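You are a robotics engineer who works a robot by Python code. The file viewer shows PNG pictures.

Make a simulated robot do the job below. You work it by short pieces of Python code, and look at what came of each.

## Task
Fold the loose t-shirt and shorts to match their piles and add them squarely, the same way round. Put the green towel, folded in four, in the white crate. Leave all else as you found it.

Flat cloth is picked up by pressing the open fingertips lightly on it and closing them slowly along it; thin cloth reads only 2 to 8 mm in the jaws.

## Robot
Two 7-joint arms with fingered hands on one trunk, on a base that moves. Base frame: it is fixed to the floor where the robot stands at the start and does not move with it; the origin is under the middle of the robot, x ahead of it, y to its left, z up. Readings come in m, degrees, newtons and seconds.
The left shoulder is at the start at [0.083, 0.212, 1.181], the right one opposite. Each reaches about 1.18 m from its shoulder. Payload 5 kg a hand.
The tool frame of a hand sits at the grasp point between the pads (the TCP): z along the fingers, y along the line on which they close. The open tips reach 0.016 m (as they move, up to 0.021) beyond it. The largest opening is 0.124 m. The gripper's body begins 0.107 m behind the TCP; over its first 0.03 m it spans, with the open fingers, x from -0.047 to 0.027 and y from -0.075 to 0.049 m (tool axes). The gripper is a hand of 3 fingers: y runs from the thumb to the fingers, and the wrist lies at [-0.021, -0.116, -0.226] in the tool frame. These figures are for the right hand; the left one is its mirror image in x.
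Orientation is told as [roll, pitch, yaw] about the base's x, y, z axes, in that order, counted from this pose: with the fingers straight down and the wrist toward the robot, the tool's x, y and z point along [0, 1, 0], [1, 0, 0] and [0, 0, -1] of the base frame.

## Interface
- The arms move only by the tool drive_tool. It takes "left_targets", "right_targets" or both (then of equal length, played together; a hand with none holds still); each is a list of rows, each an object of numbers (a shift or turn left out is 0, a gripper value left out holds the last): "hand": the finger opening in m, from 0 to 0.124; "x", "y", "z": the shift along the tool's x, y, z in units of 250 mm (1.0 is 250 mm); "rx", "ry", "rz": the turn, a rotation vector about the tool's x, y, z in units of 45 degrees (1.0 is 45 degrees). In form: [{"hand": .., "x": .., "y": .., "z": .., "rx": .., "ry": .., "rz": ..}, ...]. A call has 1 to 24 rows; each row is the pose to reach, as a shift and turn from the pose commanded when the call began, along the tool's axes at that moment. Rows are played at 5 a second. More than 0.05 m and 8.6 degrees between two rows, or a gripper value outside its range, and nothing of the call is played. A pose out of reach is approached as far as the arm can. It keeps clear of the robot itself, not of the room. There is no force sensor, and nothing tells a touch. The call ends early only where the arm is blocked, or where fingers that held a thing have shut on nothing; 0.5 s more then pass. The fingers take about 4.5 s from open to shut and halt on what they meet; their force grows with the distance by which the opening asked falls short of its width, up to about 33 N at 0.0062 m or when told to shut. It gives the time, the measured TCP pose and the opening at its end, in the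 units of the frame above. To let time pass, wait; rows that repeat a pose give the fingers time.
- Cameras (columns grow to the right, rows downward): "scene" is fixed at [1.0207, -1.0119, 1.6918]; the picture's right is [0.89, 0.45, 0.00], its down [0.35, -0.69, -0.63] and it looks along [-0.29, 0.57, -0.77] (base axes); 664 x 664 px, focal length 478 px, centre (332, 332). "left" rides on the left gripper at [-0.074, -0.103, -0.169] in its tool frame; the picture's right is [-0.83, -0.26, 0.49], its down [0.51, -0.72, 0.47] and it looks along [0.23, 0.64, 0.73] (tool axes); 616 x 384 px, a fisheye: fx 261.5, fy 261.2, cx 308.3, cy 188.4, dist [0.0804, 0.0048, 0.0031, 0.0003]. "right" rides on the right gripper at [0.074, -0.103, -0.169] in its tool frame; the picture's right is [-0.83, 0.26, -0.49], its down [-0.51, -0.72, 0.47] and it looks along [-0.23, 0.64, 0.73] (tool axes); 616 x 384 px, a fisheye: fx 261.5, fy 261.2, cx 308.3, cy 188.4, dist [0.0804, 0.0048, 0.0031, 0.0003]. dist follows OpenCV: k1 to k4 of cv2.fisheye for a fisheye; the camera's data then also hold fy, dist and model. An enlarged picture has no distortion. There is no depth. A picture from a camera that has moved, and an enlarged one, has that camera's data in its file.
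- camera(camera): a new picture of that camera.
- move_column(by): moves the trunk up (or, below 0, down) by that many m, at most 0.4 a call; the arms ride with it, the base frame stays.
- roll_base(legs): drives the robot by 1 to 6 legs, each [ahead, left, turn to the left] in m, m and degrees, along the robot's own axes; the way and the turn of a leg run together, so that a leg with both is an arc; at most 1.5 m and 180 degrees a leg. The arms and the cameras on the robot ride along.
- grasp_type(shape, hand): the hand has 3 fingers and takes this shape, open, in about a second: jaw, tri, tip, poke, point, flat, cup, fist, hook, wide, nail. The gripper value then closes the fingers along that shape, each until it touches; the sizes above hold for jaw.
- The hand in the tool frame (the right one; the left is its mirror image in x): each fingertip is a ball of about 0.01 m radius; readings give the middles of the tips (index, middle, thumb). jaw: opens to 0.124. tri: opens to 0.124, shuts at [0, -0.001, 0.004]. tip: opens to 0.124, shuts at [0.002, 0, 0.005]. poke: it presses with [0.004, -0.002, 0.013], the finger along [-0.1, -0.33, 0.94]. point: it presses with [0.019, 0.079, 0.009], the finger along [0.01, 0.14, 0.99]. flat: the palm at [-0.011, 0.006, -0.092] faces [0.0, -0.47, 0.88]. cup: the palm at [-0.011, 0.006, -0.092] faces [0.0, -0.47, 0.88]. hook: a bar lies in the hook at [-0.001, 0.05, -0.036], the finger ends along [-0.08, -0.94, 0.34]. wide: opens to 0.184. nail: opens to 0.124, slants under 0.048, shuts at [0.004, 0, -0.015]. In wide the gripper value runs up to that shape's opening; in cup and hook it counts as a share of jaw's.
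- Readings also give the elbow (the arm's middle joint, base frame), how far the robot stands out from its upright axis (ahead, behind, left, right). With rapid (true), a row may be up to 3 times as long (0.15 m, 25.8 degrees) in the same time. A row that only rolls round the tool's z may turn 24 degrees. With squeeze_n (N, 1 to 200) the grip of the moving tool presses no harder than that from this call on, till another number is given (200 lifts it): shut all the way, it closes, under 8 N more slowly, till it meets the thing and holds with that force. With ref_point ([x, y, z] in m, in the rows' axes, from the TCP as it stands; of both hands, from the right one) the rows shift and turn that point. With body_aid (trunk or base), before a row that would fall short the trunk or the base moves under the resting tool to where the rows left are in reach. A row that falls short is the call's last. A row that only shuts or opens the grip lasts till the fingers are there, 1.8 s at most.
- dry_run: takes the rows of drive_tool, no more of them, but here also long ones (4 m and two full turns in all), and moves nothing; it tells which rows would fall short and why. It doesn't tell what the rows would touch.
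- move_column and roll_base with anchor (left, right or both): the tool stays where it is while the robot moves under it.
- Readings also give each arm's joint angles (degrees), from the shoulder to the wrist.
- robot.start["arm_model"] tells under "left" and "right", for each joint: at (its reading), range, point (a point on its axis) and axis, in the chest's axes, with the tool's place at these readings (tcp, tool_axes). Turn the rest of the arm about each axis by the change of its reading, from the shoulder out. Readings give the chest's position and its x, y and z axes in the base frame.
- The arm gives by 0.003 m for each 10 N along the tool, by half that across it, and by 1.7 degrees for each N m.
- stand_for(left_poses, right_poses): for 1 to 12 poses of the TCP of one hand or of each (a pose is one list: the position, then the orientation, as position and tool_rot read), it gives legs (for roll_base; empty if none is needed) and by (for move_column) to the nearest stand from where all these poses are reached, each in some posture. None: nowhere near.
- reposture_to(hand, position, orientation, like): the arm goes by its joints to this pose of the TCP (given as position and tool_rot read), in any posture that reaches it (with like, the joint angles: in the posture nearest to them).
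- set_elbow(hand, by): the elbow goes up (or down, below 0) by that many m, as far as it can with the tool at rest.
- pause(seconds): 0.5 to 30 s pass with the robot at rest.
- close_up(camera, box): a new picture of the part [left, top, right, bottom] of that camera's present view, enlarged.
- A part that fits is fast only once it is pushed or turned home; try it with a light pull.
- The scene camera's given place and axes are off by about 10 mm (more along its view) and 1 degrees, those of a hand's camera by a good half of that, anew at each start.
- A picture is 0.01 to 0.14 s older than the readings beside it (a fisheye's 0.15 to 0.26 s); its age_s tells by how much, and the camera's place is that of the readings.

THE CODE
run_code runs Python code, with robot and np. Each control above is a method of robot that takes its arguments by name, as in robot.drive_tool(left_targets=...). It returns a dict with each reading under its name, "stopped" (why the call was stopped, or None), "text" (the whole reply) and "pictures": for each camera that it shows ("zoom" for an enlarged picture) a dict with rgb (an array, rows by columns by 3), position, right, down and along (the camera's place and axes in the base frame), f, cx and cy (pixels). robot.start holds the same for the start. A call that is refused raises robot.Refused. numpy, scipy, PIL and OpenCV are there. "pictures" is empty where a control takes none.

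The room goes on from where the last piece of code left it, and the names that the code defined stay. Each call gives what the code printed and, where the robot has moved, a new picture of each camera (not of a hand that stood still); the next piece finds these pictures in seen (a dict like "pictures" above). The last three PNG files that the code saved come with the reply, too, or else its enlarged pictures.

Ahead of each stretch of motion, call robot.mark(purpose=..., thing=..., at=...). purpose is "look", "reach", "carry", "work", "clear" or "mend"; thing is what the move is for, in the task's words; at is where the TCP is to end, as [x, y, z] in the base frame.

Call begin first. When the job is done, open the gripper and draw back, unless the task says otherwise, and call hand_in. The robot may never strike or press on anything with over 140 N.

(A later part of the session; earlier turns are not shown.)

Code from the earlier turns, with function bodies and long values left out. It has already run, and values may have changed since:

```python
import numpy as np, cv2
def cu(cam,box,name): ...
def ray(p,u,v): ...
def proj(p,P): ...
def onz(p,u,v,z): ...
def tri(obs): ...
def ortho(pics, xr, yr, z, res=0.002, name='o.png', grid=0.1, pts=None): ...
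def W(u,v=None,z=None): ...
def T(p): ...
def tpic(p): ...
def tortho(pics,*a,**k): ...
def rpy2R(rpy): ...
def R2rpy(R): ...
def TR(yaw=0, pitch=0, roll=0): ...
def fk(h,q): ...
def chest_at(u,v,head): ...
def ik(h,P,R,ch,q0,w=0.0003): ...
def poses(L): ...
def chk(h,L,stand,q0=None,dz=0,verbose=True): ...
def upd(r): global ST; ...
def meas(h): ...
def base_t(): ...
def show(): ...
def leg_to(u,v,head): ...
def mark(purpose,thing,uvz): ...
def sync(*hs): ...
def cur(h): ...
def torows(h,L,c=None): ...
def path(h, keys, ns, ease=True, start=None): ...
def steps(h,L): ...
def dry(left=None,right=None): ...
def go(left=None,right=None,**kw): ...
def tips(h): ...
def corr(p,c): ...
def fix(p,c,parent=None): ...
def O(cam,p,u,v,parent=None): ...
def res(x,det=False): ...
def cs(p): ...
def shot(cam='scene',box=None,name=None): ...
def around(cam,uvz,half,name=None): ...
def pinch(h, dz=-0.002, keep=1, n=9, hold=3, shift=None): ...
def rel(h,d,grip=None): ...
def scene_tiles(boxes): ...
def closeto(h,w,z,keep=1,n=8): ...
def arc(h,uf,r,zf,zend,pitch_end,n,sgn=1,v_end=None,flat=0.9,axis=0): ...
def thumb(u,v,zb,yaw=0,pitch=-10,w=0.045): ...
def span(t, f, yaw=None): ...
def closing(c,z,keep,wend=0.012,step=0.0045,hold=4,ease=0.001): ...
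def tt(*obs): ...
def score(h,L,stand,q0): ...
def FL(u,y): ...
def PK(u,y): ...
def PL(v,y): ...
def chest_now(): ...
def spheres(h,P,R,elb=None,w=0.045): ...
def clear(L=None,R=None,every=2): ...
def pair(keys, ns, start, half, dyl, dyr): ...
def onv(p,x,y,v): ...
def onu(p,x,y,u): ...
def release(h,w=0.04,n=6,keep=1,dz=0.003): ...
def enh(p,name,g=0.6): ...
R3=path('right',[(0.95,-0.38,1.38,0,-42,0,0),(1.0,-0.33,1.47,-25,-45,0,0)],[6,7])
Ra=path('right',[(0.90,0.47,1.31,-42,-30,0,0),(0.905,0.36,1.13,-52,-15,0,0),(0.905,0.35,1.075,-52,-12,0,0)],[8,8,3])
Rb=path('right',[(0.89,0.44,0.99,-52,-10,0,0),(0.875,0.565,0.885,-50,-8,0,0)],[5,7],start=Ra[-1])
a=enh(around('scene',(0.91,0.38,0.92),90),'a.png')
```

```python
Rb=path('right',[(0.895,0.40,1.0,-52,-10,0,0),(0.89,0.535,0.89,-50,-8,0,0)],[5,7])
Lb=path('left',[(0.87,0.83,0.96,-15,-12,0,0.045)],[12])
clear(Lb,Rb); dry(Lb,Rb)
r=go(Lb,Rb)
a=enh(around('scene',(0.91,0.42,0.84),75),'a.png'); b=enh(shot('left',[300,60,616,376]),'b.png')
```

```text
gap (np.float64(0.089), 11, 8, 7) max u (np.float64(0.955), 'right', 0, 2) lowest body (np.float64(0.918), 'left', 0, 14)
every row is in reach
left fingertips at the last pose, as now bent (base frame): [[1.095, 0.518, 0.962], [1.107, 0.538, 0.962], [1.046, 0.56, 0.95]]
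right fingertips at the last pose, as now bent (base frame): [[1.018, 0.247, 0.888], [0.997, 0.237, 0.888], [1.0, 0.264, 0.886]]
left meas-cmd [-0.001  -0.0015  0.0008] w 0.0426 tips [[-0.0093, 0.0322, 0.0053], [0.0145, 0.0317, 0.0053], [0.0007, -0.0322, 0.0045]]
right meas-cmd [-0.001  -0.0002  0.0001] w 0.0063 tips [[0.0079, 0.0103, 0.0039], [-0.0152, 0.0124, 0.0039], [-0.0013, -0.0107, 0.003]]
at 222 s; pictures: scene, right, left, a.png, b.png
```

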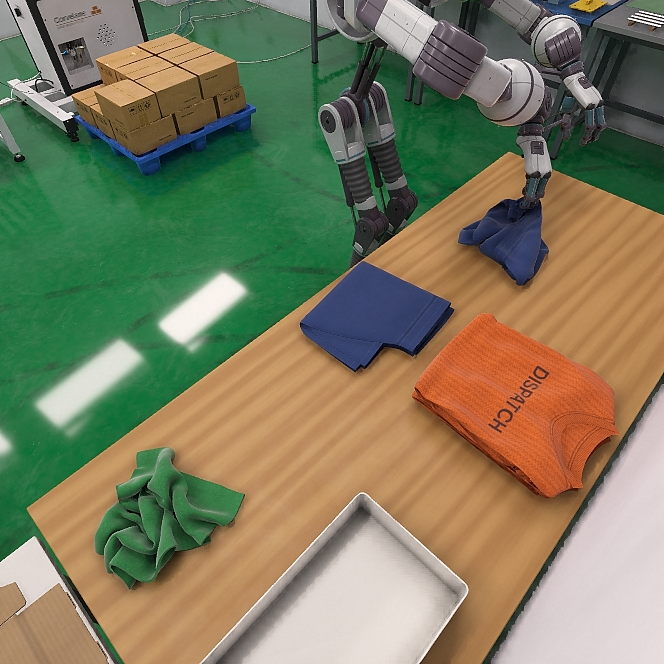

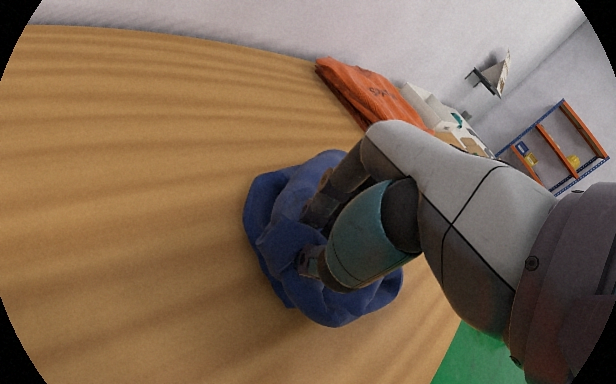

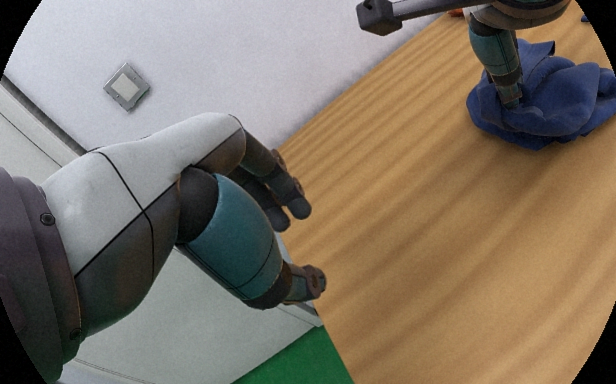

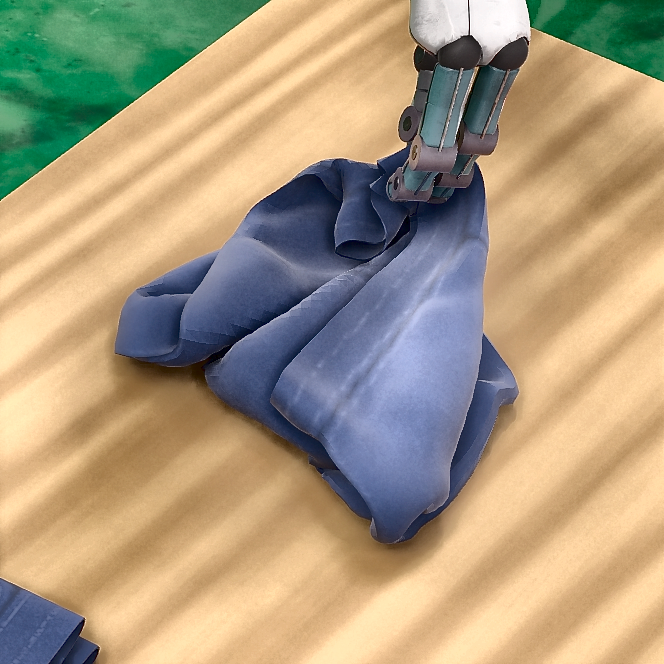

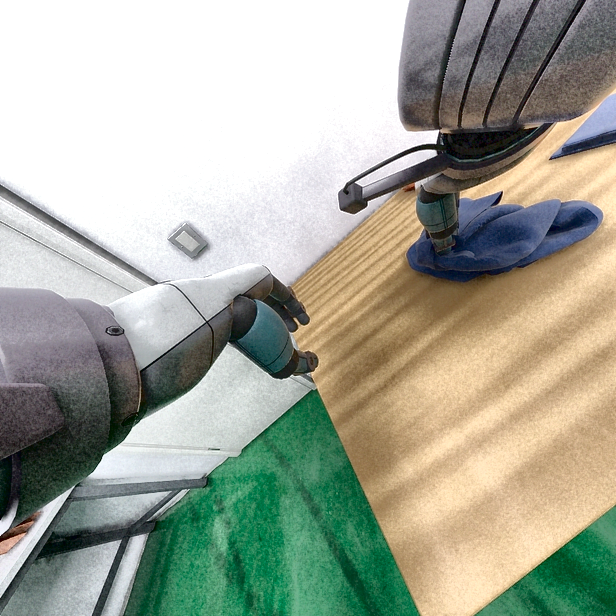

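```python
a=enh(around('scene',(0.87,0.45,0.85),52),'a.png'); b=enh(shot('left',[460,10,616,166]),'b.png'); c=enh(shot('right',[230,170,410,350]),'c.png')
```

```text
at 222 s; pictures: a.png, b.png, c.png
```

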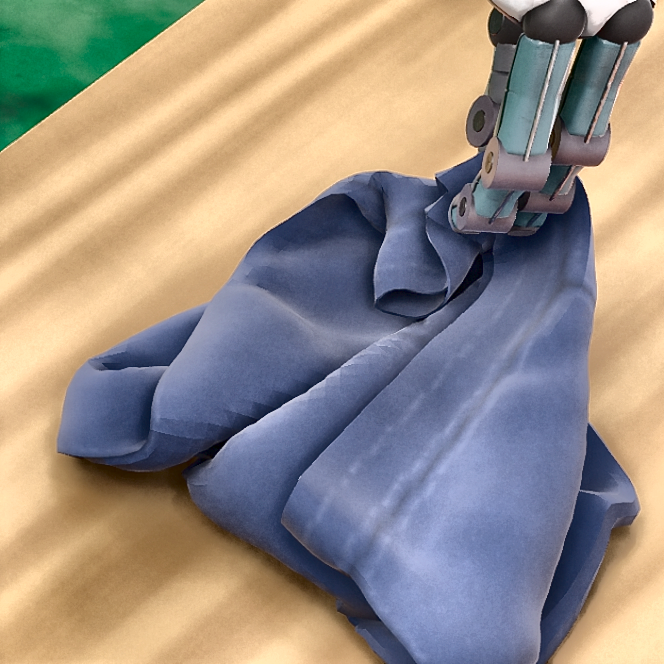

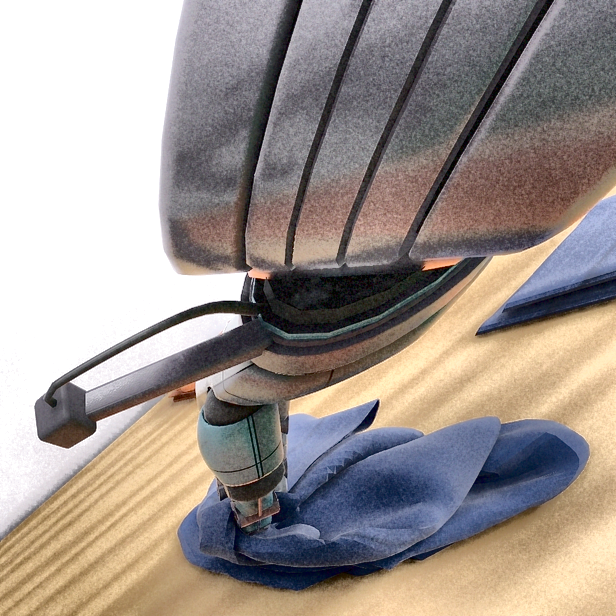

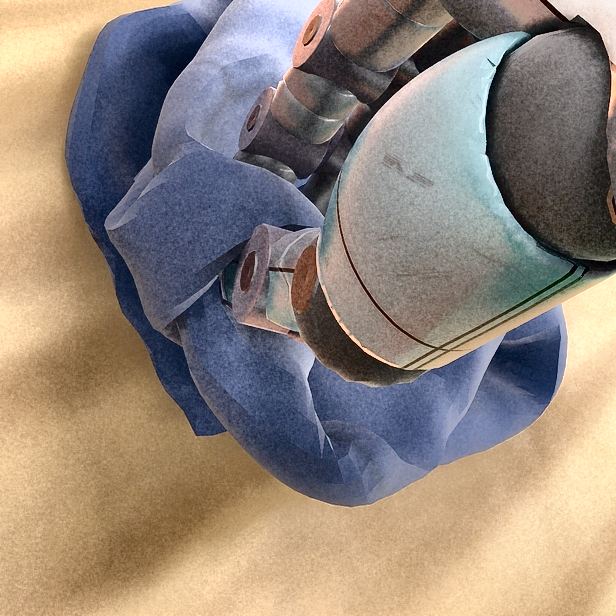

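```python
print('long',tt((a,284,520),(b,378,400)),'short',tt((a,378,298),(b,335,467)),tt((a,400,292),(b,335,467)))
R1=np.array([rel('right',(0,0,-0.004*min(i,3)/3),0.012+0.006*i) for i in range(1,7)])
R2=path('right',[(0.88,0.50,0.97,-35,-8,0,0.05),(0.85,0.33,0.95,0,-8,0,0.05)],[6,9],start=R1[-1])
L2=path('left',[(0.87,0.82,0.96,-15,-12,0,0.045),(0.83,0.56,0.97,-15,-8,0,0.045)],[9,12])
R=np.r_[R1,R2]; clear(L2,R); dry(L2,R)
```

```text
long (array([0.9255, 0.3218, 0.8543]), [0.0046, 0.0046]) short (array([0.8841, 0.4538, 0.8738]), [0.0026, 0.0026]) (array([0.8865, 0.4584, 0.8763]), [0.0016, 0.0016])
gap (np.float64(0.068), 16, 8, 8) max u (np.float64(0.945), 'right', 8, 2) lowest body (np.float64(0.911), 'left', 20, 14)
every row is in reach
left fingertips at the last pose, as now bent (base frame): [[0.978, 0.271, 0.97], [0.991, 0.291, 0.97], [0.929, 0.313, 0.962]]
right fingertips at the last pose, as now bent (base frame): [[0.921, 0.075, 0.948], [0.916, 0.052, 0.948], [0.898, 0.071, 0.946]]
at 222 s; pictures: scene
```

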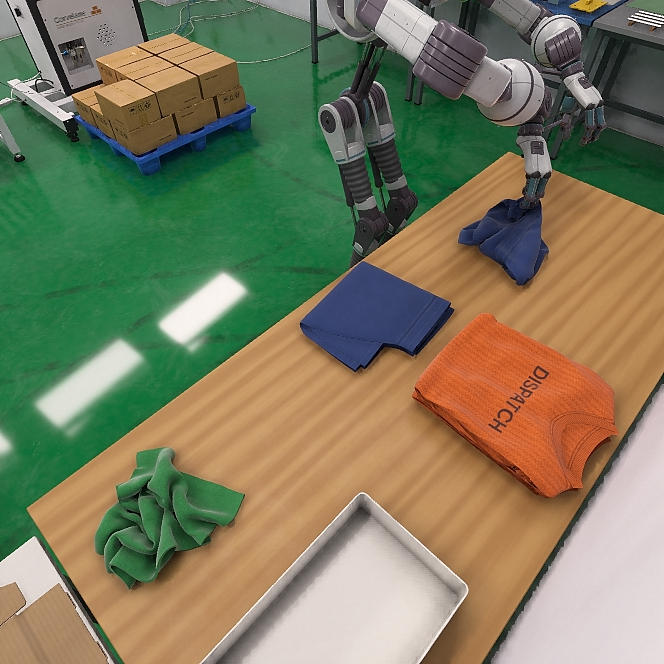

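```python
R2=path('right',[(0.88,0.50,0.97,-35,-8,0,0.05),(0.885,0.285,0.93,42,-32,0,0.05)],[5,15],start=R1[-1])
L2=path('left',[(0.87,0.82,0.96,-15,-12,0,0.045),(0.86,0.53,0.965,-48,-15,0,0.045)],[11,15])
R=np.r_[R1,R2]; clear(L2,R); print(steps('right',R))
mark('clear','loose shorts, let go of the waistband',R2[4])
r=go(L2[:11],R[:11])
mark('reach','loose shorts, the two waistband corners',(0.935,0.335,0.85))
r=go(L2[11:],R[11:]); show()
a=enh(around('scene',(0.89,0.42,0.85),52),'a.png'); b=enh(shot('left',[270,150,470,350]),'b.png'); c=enh(shot('right',[150,140,350,340]),'c.png')
```

```text
gap (np.float64(0.087), 4, 8, 7) max u (np.float64(0.951), 'right', 16, 2) lowest body (np.float64(0.918), 'right', 2, 4)
(np.float64(0.026355794141380465), np.float64(7.326815801154455))
left meas-cmd [-0.0005 -0.0011  0.0003] w 0.0426 tips [[-0.0093, 0.0322, 0.0053], [0.0145, 0.0317, 0.0053], [0.0007, -0.0322, 0.0045]]
right meas-cmd [-0.0009 -0.0003  0.0003] w 0.0475 tips [[0.0088, 0.0338, 0.0053], [-0.0152, 0.0358, 0.0046], [-0.0006, -0.0352, 0.0039]]
left meas-cmd [-0.0005 -0.0011  0.0002] w 0.0426 tips [[-0.0093, 0.0322, 0.0053], [0.0145, 0.0317, 0.0053], [0.0007, -0.0322, 0.0045]]
right meas-cmd [-0.0009 -0.0003  0.0002] w 0.0477 tips [[0.0088, 0.0338, 0.0053], [-0.0152, 0.0358, 0.0046], [-0.0006, -0.0352, 0.0039]]
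left uvz [0.8595 0.5289 0.9652] yaw,pitch,roll [-48.  -14.8   0.2] w 0.0426 q [ 66  27 -61 119  33 -65  28] elb [0.62 1.07 1.01]
right uvz [0.8841 0.2847 0.9302] yaw,pitch,roll [ 42.2 -31.9  -0.3] w 0.0477 q [ 34  82 -39 108 -19  16  87] elb [ 0.35 -0.02  1.23]
base [0.2476 0.6632 0.6   ] chest [0.2794 0.6644 1.3141] t 230.9
at 231 s; pictures: scene, right, left, a.png, b.png, c.png
```

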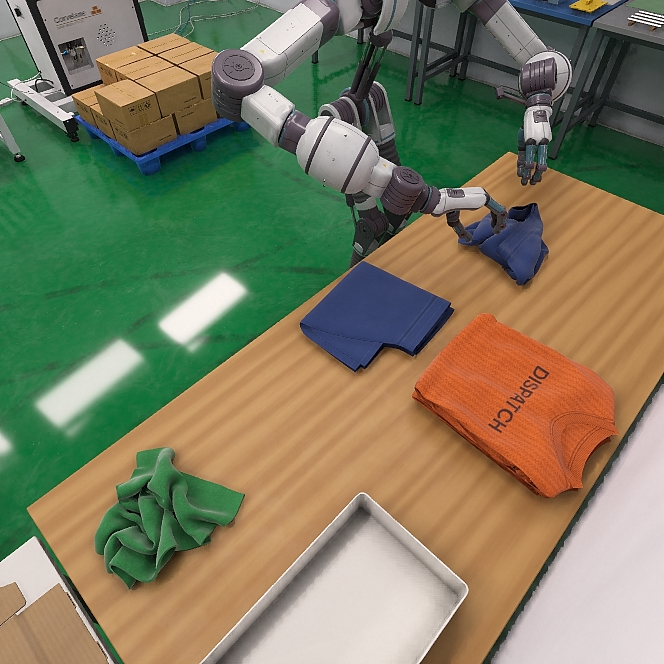

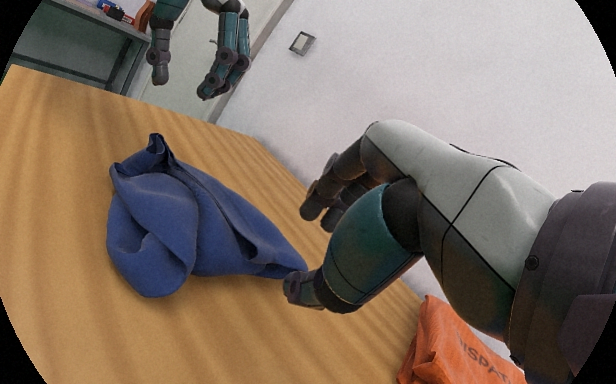

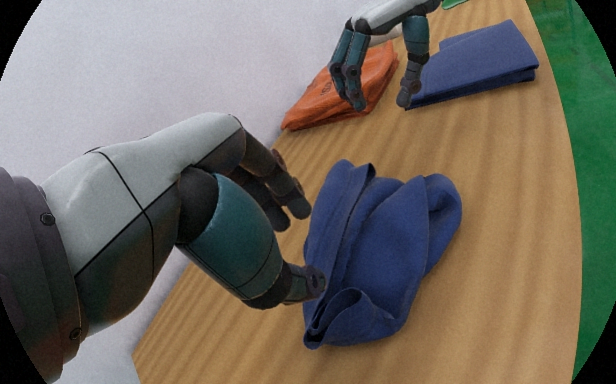

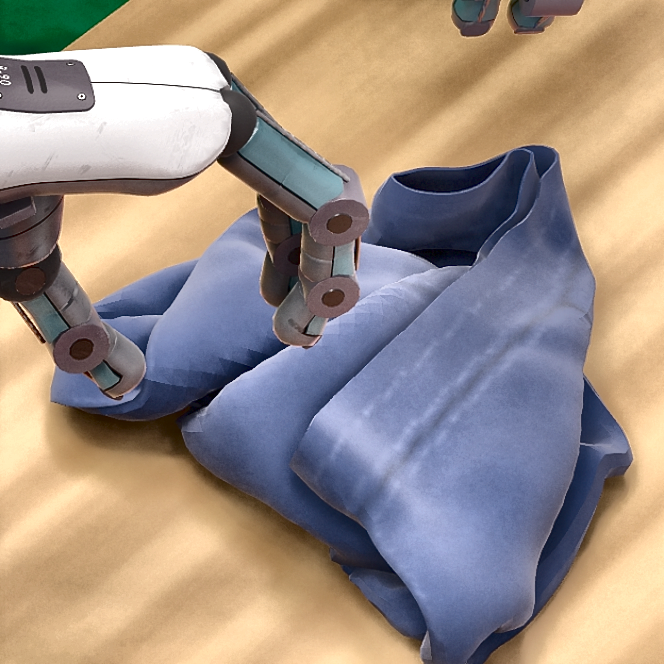

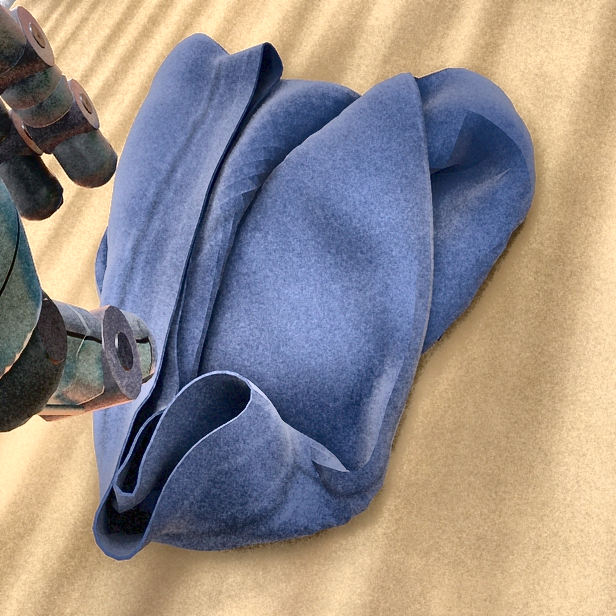

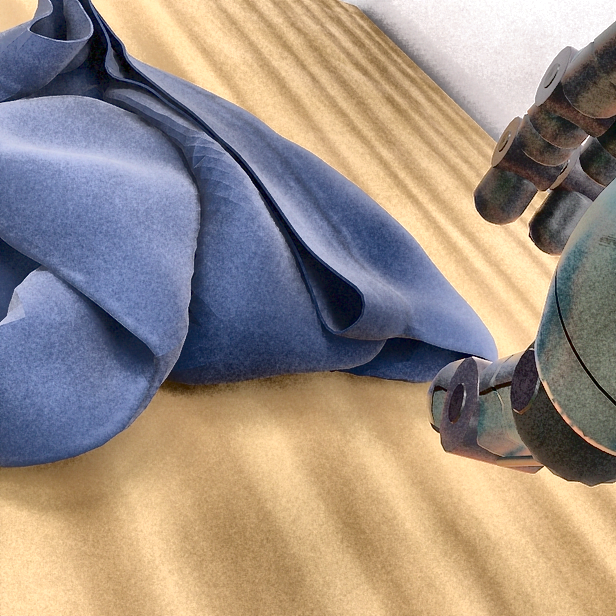

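```python
c2=enh(shot('right',[100,110,220,230]),'c.png')
print('short tip',tt((b,247,381),(a,391,177)))
print('short bend',tt((b,122,560),(a,545,147)))
print('short band end',tt((b,345,470),(a,372,215)))
print('long tip',tt((b,281,70),(a,292,465),(c,335,337)),tt((b,268,43),(a,310,425),(c,360,295)),tt((b,281,70),(c,335,337)),tt((b,266,43),(c,362,300)))
tortho([b],(0.75,1.05),(0.25,0.65),0.87,res=0.0005,name='ol.png',grid=0.05);
```

```text
short tip (array([0.8549, 0.5251, 0.8589]), [0.0004, 0.0004])
short bend (array([0.8881, 0.6053, 0.8483]), [0.0036, 0.0036])
short band end (array([0.8362, 0.5399, 0.8188]), [0.0106, 0.0106])
long tip (array([0.9193, 0.341 , 0.8427]), [0.0017, 0.0009, 0.0016]) (array([0.919 , 0.3415, 0.8655]), [0.0022, 0.0022, 0.0024]) (array([0.9187, 0.3414, 0.8436]), [0.0015, 0.0015]) (array([0.9181, 0.3408, 0.8664]), [0.0016, 0.0016])
at 231 s; pictures: c.png, ol.png
```

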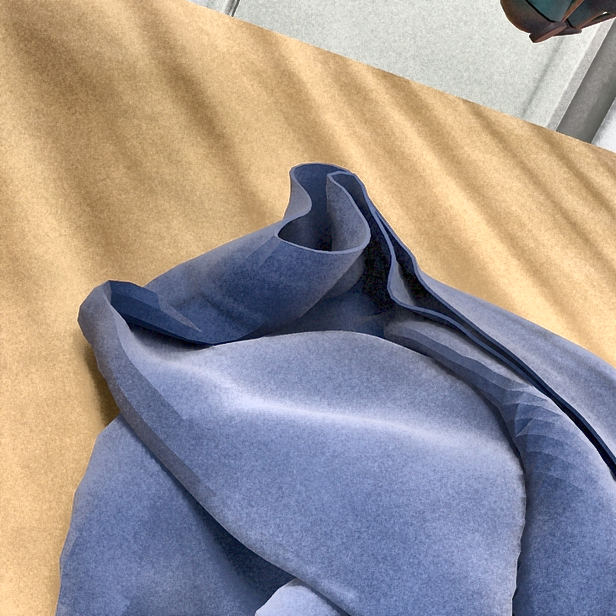

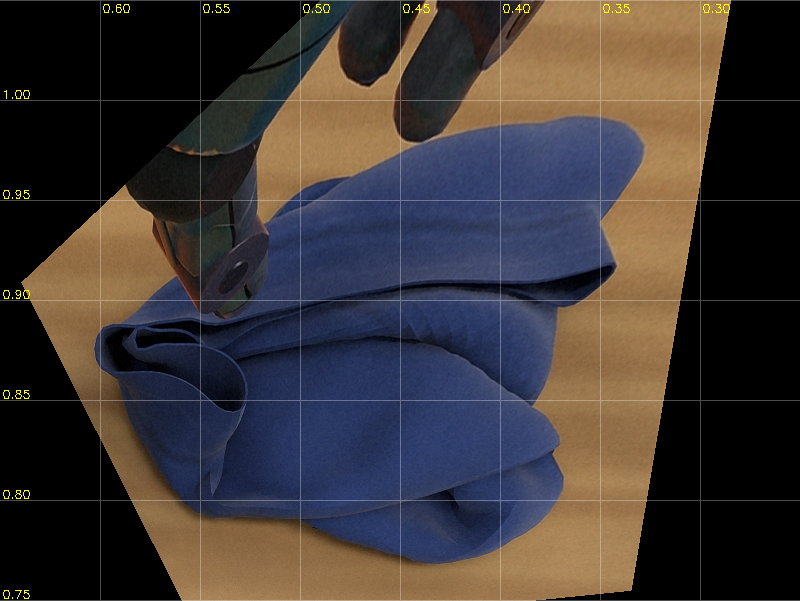

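```python
sync()
R=path('right',[(0.905,0.325,0.856,42,-47,0,0.042),(0.941,0.357,0.852,42,-47,0,0.042)],[8,5])
L=path('left',[(0.853,0.535,0.895,-22,0,0,0.036),(0.8535,0.5345,0.843,-20,0,0,0.036)],[8,5])
clear(L,R); dry(L,R)
```

```text
gap (np.float64(0.11), 12, 2, 0) max u (np.float64(0.98), 'right', 12, 2) lowest body (np.float64(0.833), 'right', 10, 4)
every row is in reach
left fingertips at the last pose, as now bent (base frame): [[0.992, 0.238, 0.838], [1.006, 0.257, 0.838], [0.946, 0.285, 0.839]]
right fingertips at the last pose, as now bent (base frame): [[1.025, 0.089, 0.874], [1.035, 0.068, 0.874], [0.985, 0.061, 0.824]]
at 231 s; pictures: scene
```

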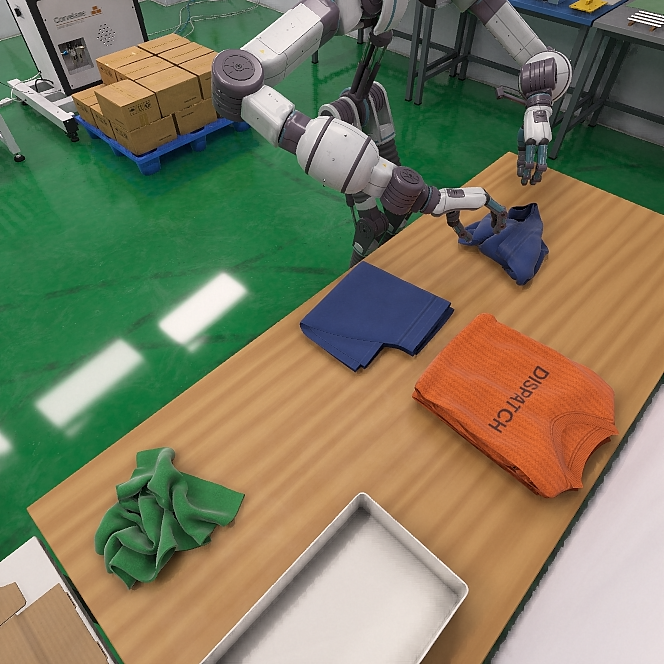

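```python
R=path('right',[(0.905,0.325,0.858,42,-47,0,0.042),(0.941,0.357,0.855,42,-47,0,0.042)],[8,5]); R[:,6]=0.042; L[:,6]=0.036
r=go(L,R)
a=enh(around('scene',(0.89,0.42,0.85),52),'a.png'); b=enh(shot('left',[240,170,380,320]),'b.png'); c=enh(shot('right',[220,170,370,330]),'c.png')
```

```text
left meas-cmd [ 0.0006 -0.0007  0.0002] w 0.0376 tips [[-0.0089, 0.0258, 0.0046], [0.0146, 0.0276, 0.0045], [-0.0005, -0.0287, 0.0031]]
right meas-cmd [-0.0003 -0.0001  0.0004] w 0.0428 tips [[0.0091, 0.0308, 0.005], [-0.0149, 0.0307, 0.0051], [0.0001, -0.0318, 0.003]]
at 234 s; pictures: scene, right, left, a.png, b.png, c.png
```

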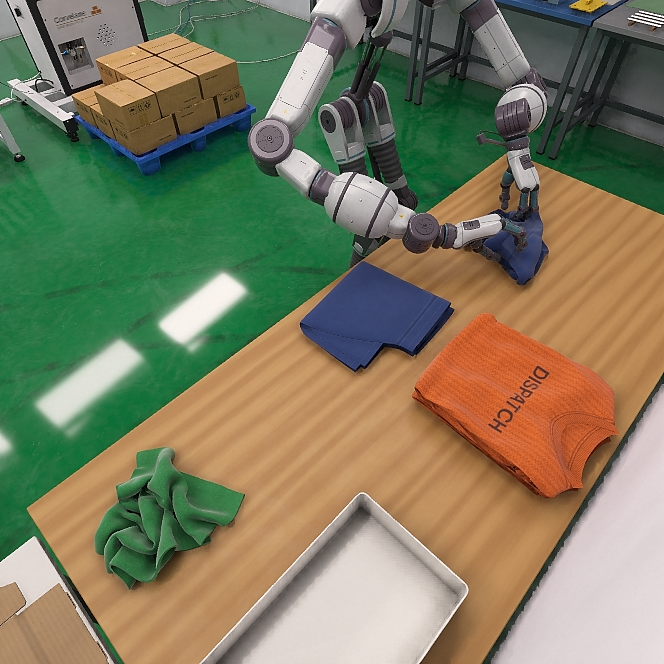

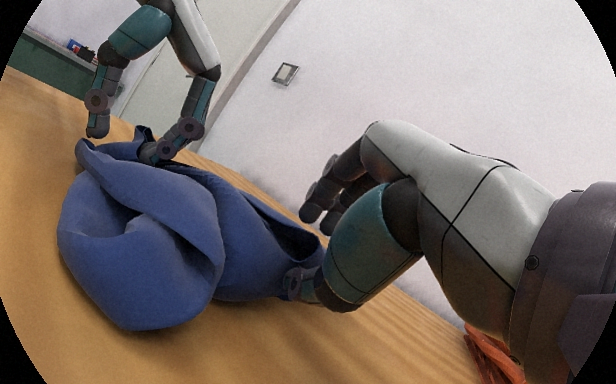

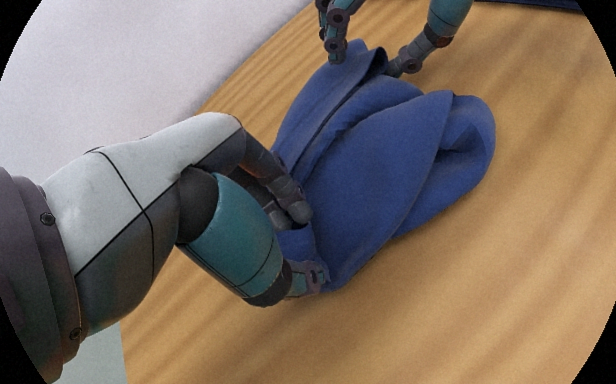

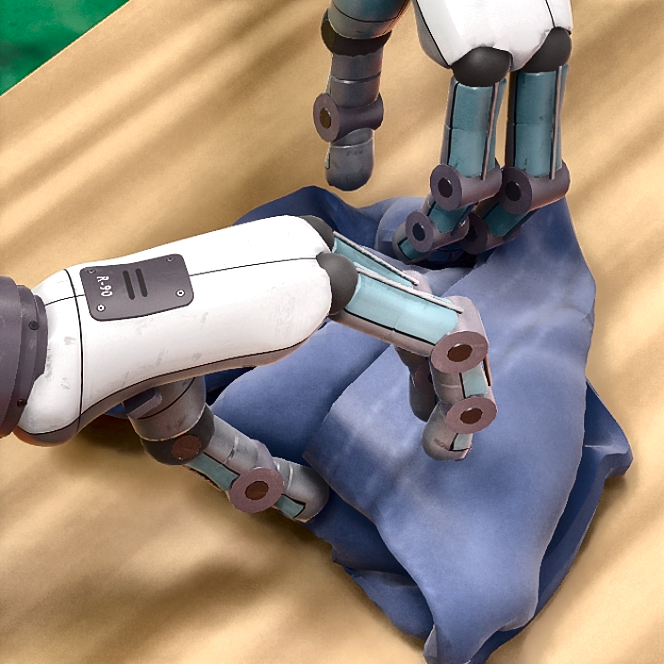

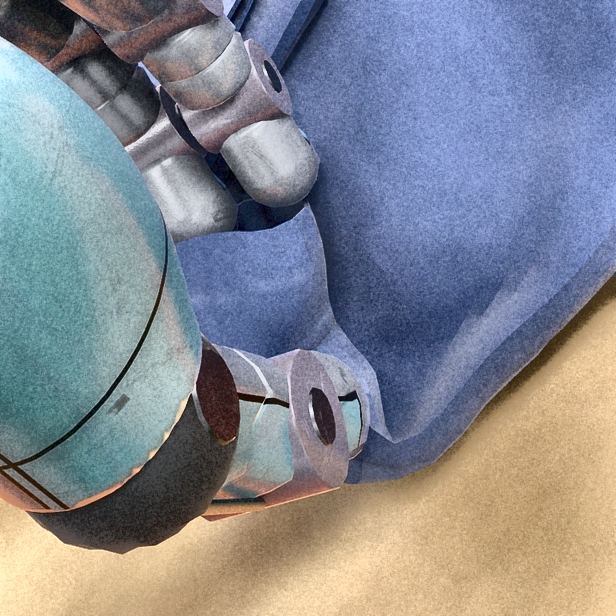

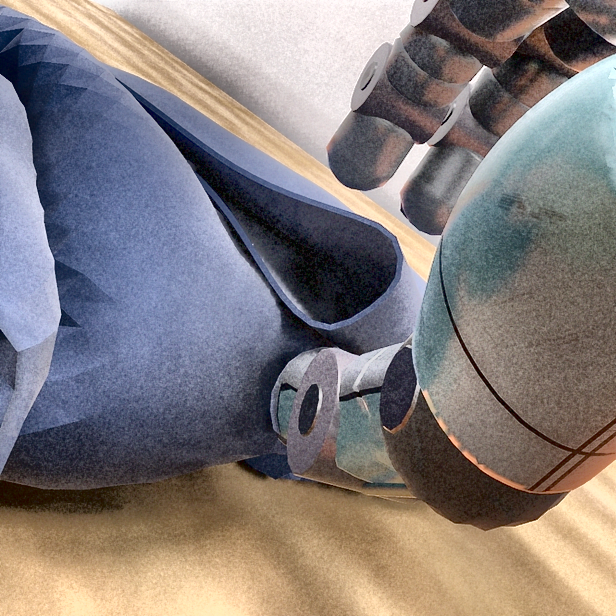

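```python
cR=np.array([0.947,0.362,0.854,42,-47,0,0.042]); cL=np.array([0.8545,0.534,0.831,-20,0,0,0.036])
R2=closing(cR,0.854,0,step=0.005,ease=0); L2=closing(cL,0.831,-0.3,step=0.004,ease=0)
R=np.r_[path('right',[cR],[3]),R2]; L=np.r_[path('left',[cL],[3]),L2]; print(len(R),len(L))
mark('work','loose shorts, pinch both waistband corners',R[-1])
r=go(L,R,squeeze_n=11)
L=path('left',[rel('left',(0,0.01,0.06,-10,0,0))],[5]); R=path('right',[rel('right',(-0.01,-0.01,0.05,0,5,0))],[5])
mark('work','loose shorts, lift and spread',(0.95,0.72,1.35))
r=go(L,R)
a=enh(around('scene',(0.89,0.44,0.87),55),'a.png'); b=enh(shot('left',[240,170,380,320]),'b.png'); c=enh(shot('right',[40,80,240,280]),'c.png')
```

```text
14 14
left meas-cmd [ 0.0005 -0.0002  0.0004] w 0.0088 tips [[-0.0078, 0.0107, 0.0039], [0.0157, 0.0128, 0.003], [-0.0009, -0.0096, 0.0005]]
right meas-cmd [ 0.0006 -0.0002 -0.0001] w 0.009 tips [[0.0088, 0.0117, 0.0038], [-0.0148, 0.0127, 0.0039], [0.0013, -0.0077, 0.0018]]
left meas-cmd [ 0.0003  0.0001 -0.0002] w 0.0063 tips [[-0.0093, 0.0096, 0.004], [0.0144, 0.0097, 0.0027], [-0.0013, -0.0093, 0.002]]
right meas-cmd [ 0.     -0.0003  0.    ] w 0.0088 tips [[0.0088, 0.0117, 0.0038], [-0.0148, 0.0127, 0.0039], [0.0013, -0.0077, 0.0018]]
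at 241 s; pictures: scene, right, left, a.png, b.png, c.png
```

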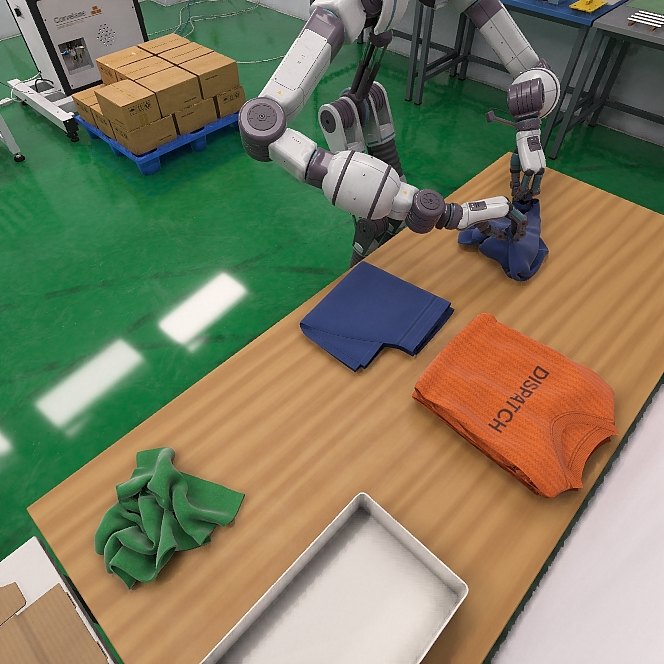

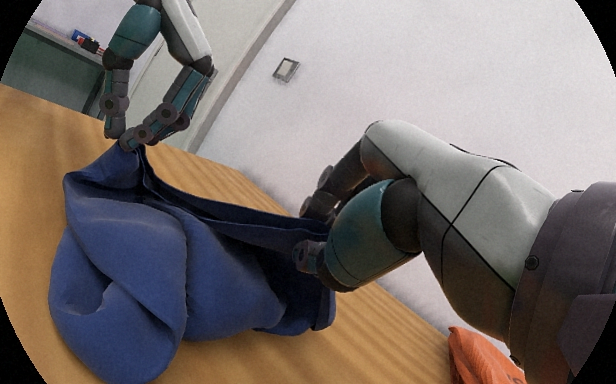

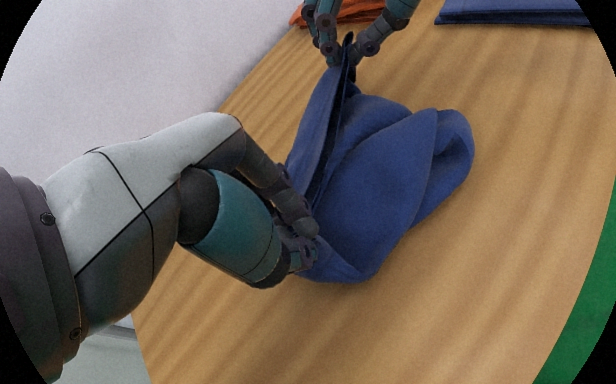

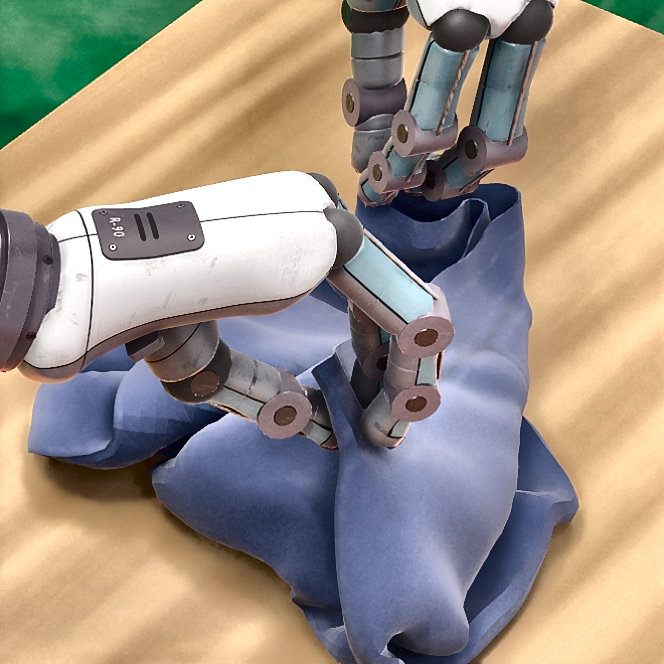

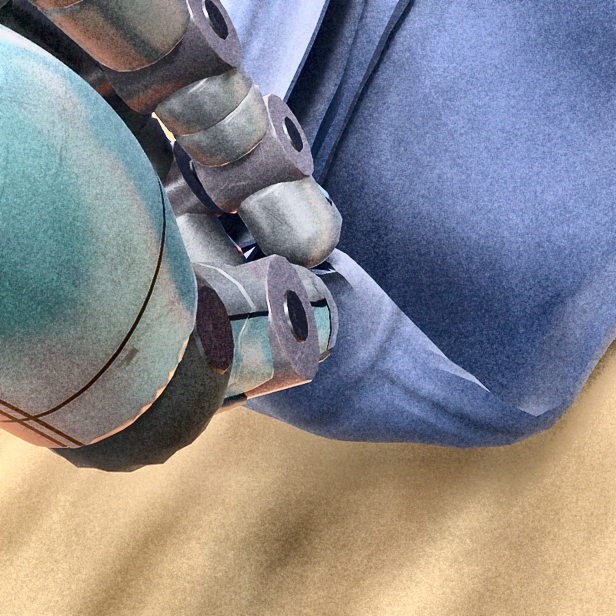

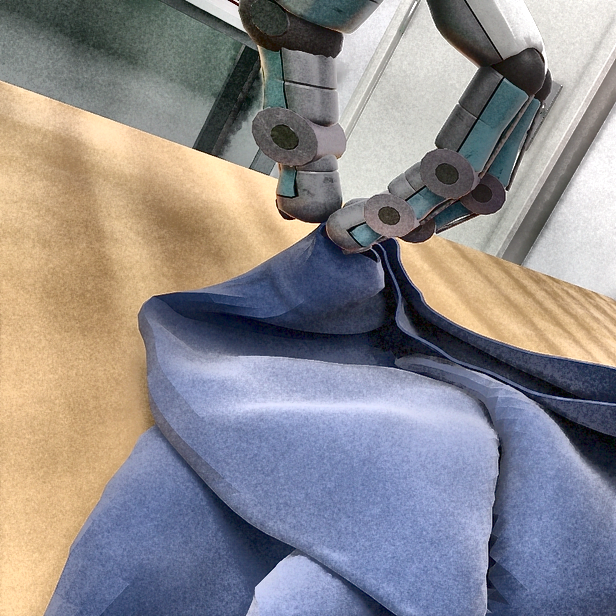

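```python
L=path('left',[(0.825,0.595,0.905,-65,0,0,0),(0.85,0.665,0.905,-100,0,0,0),(0.905,0.70,0.885,-125,0,0,0)],[6,6,5])
R=path('right',[(0.925,0.345,0.905,35,-40,0,0)],[17])
clear(L,R); dry(L,R)
mark('work','loose shorts, straighten the waistband',L[-1])
r=go(L,R)
a=enh(around('scene',(0.92,0.55,0.86),65),'a.png'); b=enh(shot('left',[240,130,440,330]),'b.png'); c=enh(shot('right',[40,60,260,280]),'c.png')
```

```text
gap (np.float64(0.124), 0, 2, 2) max u (np.float64(1.049), 'left', 16, 7) lowest body (np.float64(0.892), 'right', 0, 4)
every row is in reach
left fingertips at the last pose, as now bent (base frame): [[1.055, 0.408, 0.879], [1.071, 0.391, 0.881], [1.074, 0.414, 0.882]]
right fingertips at the last pose, as now bent (base frame): [[0.994, 0.075, 0.91], [1.001, 0.052, 0.91], [0.98, 0.062, 0.899]]
left meas-cmd [-0.0001 -0.0001 -0.0005] w 0.004 tips [[-0.0075, 0.0082, 0.0036], [0.0153, 0.0084, 0.0028], [0.0002, -0.0071, 0.0007]]
right meas-cmd [ 0.0004  0.0001 -0.0001] w 0.0086 tips [[0.0088, 0.0117, 0.0038], [-0.0148, 0.0127, 0.0039], [0.0013, -0.0077, 0.0018]]
at 245 s; pictures: scene, right, left, a.png, b.png, c.png
```

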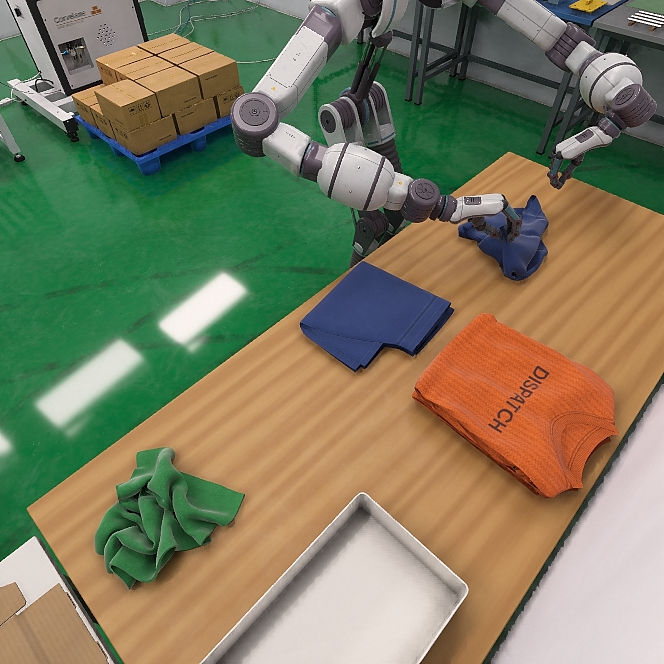

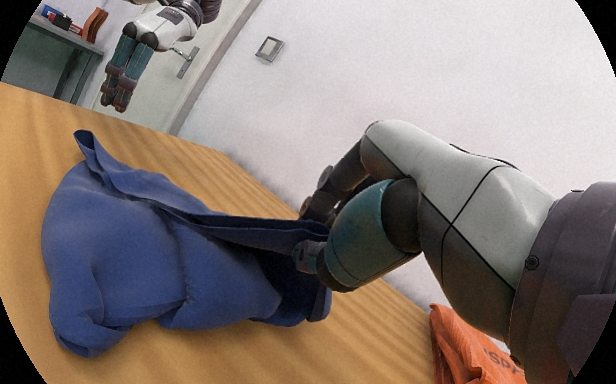

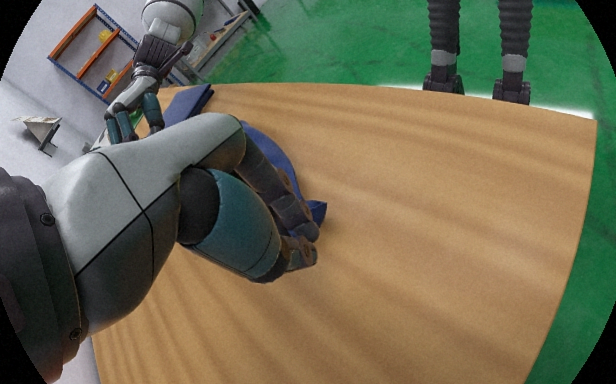

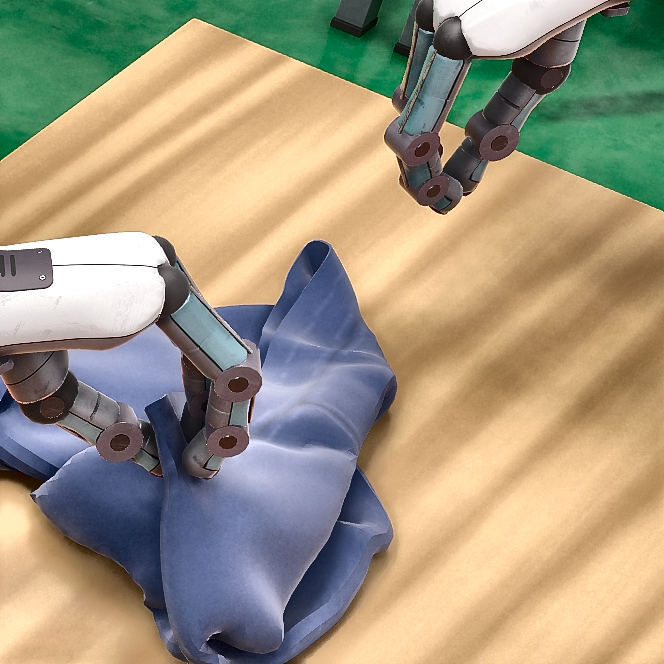

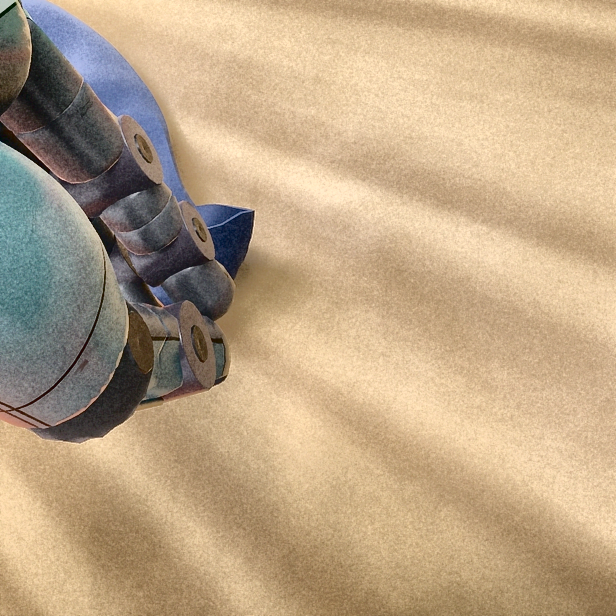

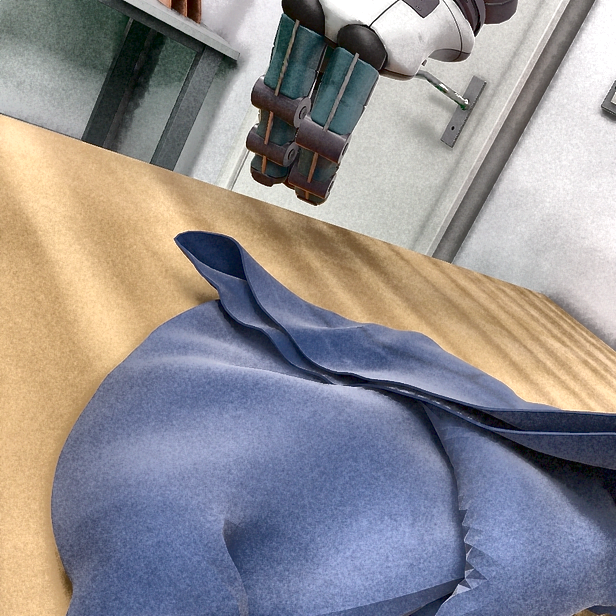

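```python
print('tip',tt((a,312,242),(c,176,238),(b,254,210)))
print('upper',tt((a,331,247),(c,238,240)))
print('band lower end',tt((a,372,335),(c,330,315)))
tortho([a],(0.75,1.05),(0.3,0.75),0.85,res=0.0005,name='o.png',grid=0.05);
```

```text
tip (array([0.8531, 0.6625, 0.8313]), [0.0029, 0.002, 0.0021])
upper (array([0.8718, 0.6496, 0.843 ]), [0.0002, 0.0002])
band lower end (array([0.9213, 0.6235, 0.8174]), [0.0014, 0.0014])
at 245 s; pictures: o.png
```

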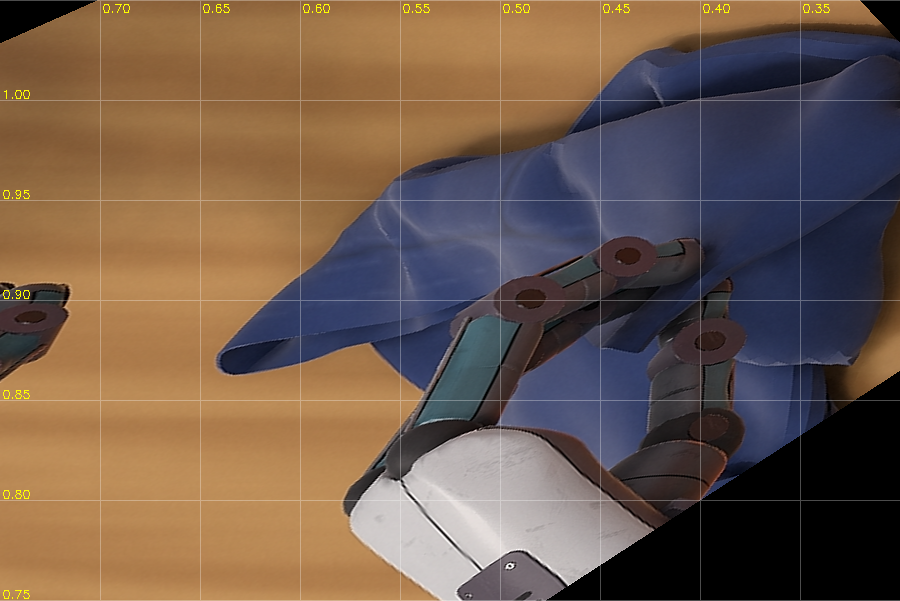

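```python
L=path('left',[(0.85,0.70,0.885,-65,-15,0,0.042),(0.838,0.668,0.838,-35,-30,0,0.042),(0.882,0.635,0.831,-35,-30,0,0.042)],[11,7,5]); L[:,6]=np.minimum(0.042,0.012+0.006*np.arange(len(L)))
print(steps('left',L)); clear(L,None); dry(L)
mark('reach','loose shorts, left waistband corner',L[-1])
r=go(L)
a=enh(around('scene',(0.89,0.62,0.84),40),'a.png'); b=enh(shot('left',[240,170,380,320]),'b.png'); c=enh(shot('right',[40,70,160,190]),'c.png')
```

```text
(np.float64(0.015605355120719396), np.float64(7.4669211903258175))
gap (np.float64(0.226), 22, 2, 0) max u (np.float64(1.047), 'left', 0, 7) lowest body (np.float64(0.804), 'left', 22, 14)
every row is in reach
left fingertips at the last pose, as now bent (base frame): [[1.026, 0.341, 0.829], [1.044, 0.357, 0.83], [1.025, 0.357, 0.824]]
left meas-cmd [-0.0001 -0.0008 -0.0007] w 0.0403 tips [[-0.0092, 0.0299, 0.0041], [0.0159, 0.0308, 0.0044], [0.0005, -0.0306, 0.0049]]
at 250 s; pictures: scene, left, a.png, b.png, c.png
```

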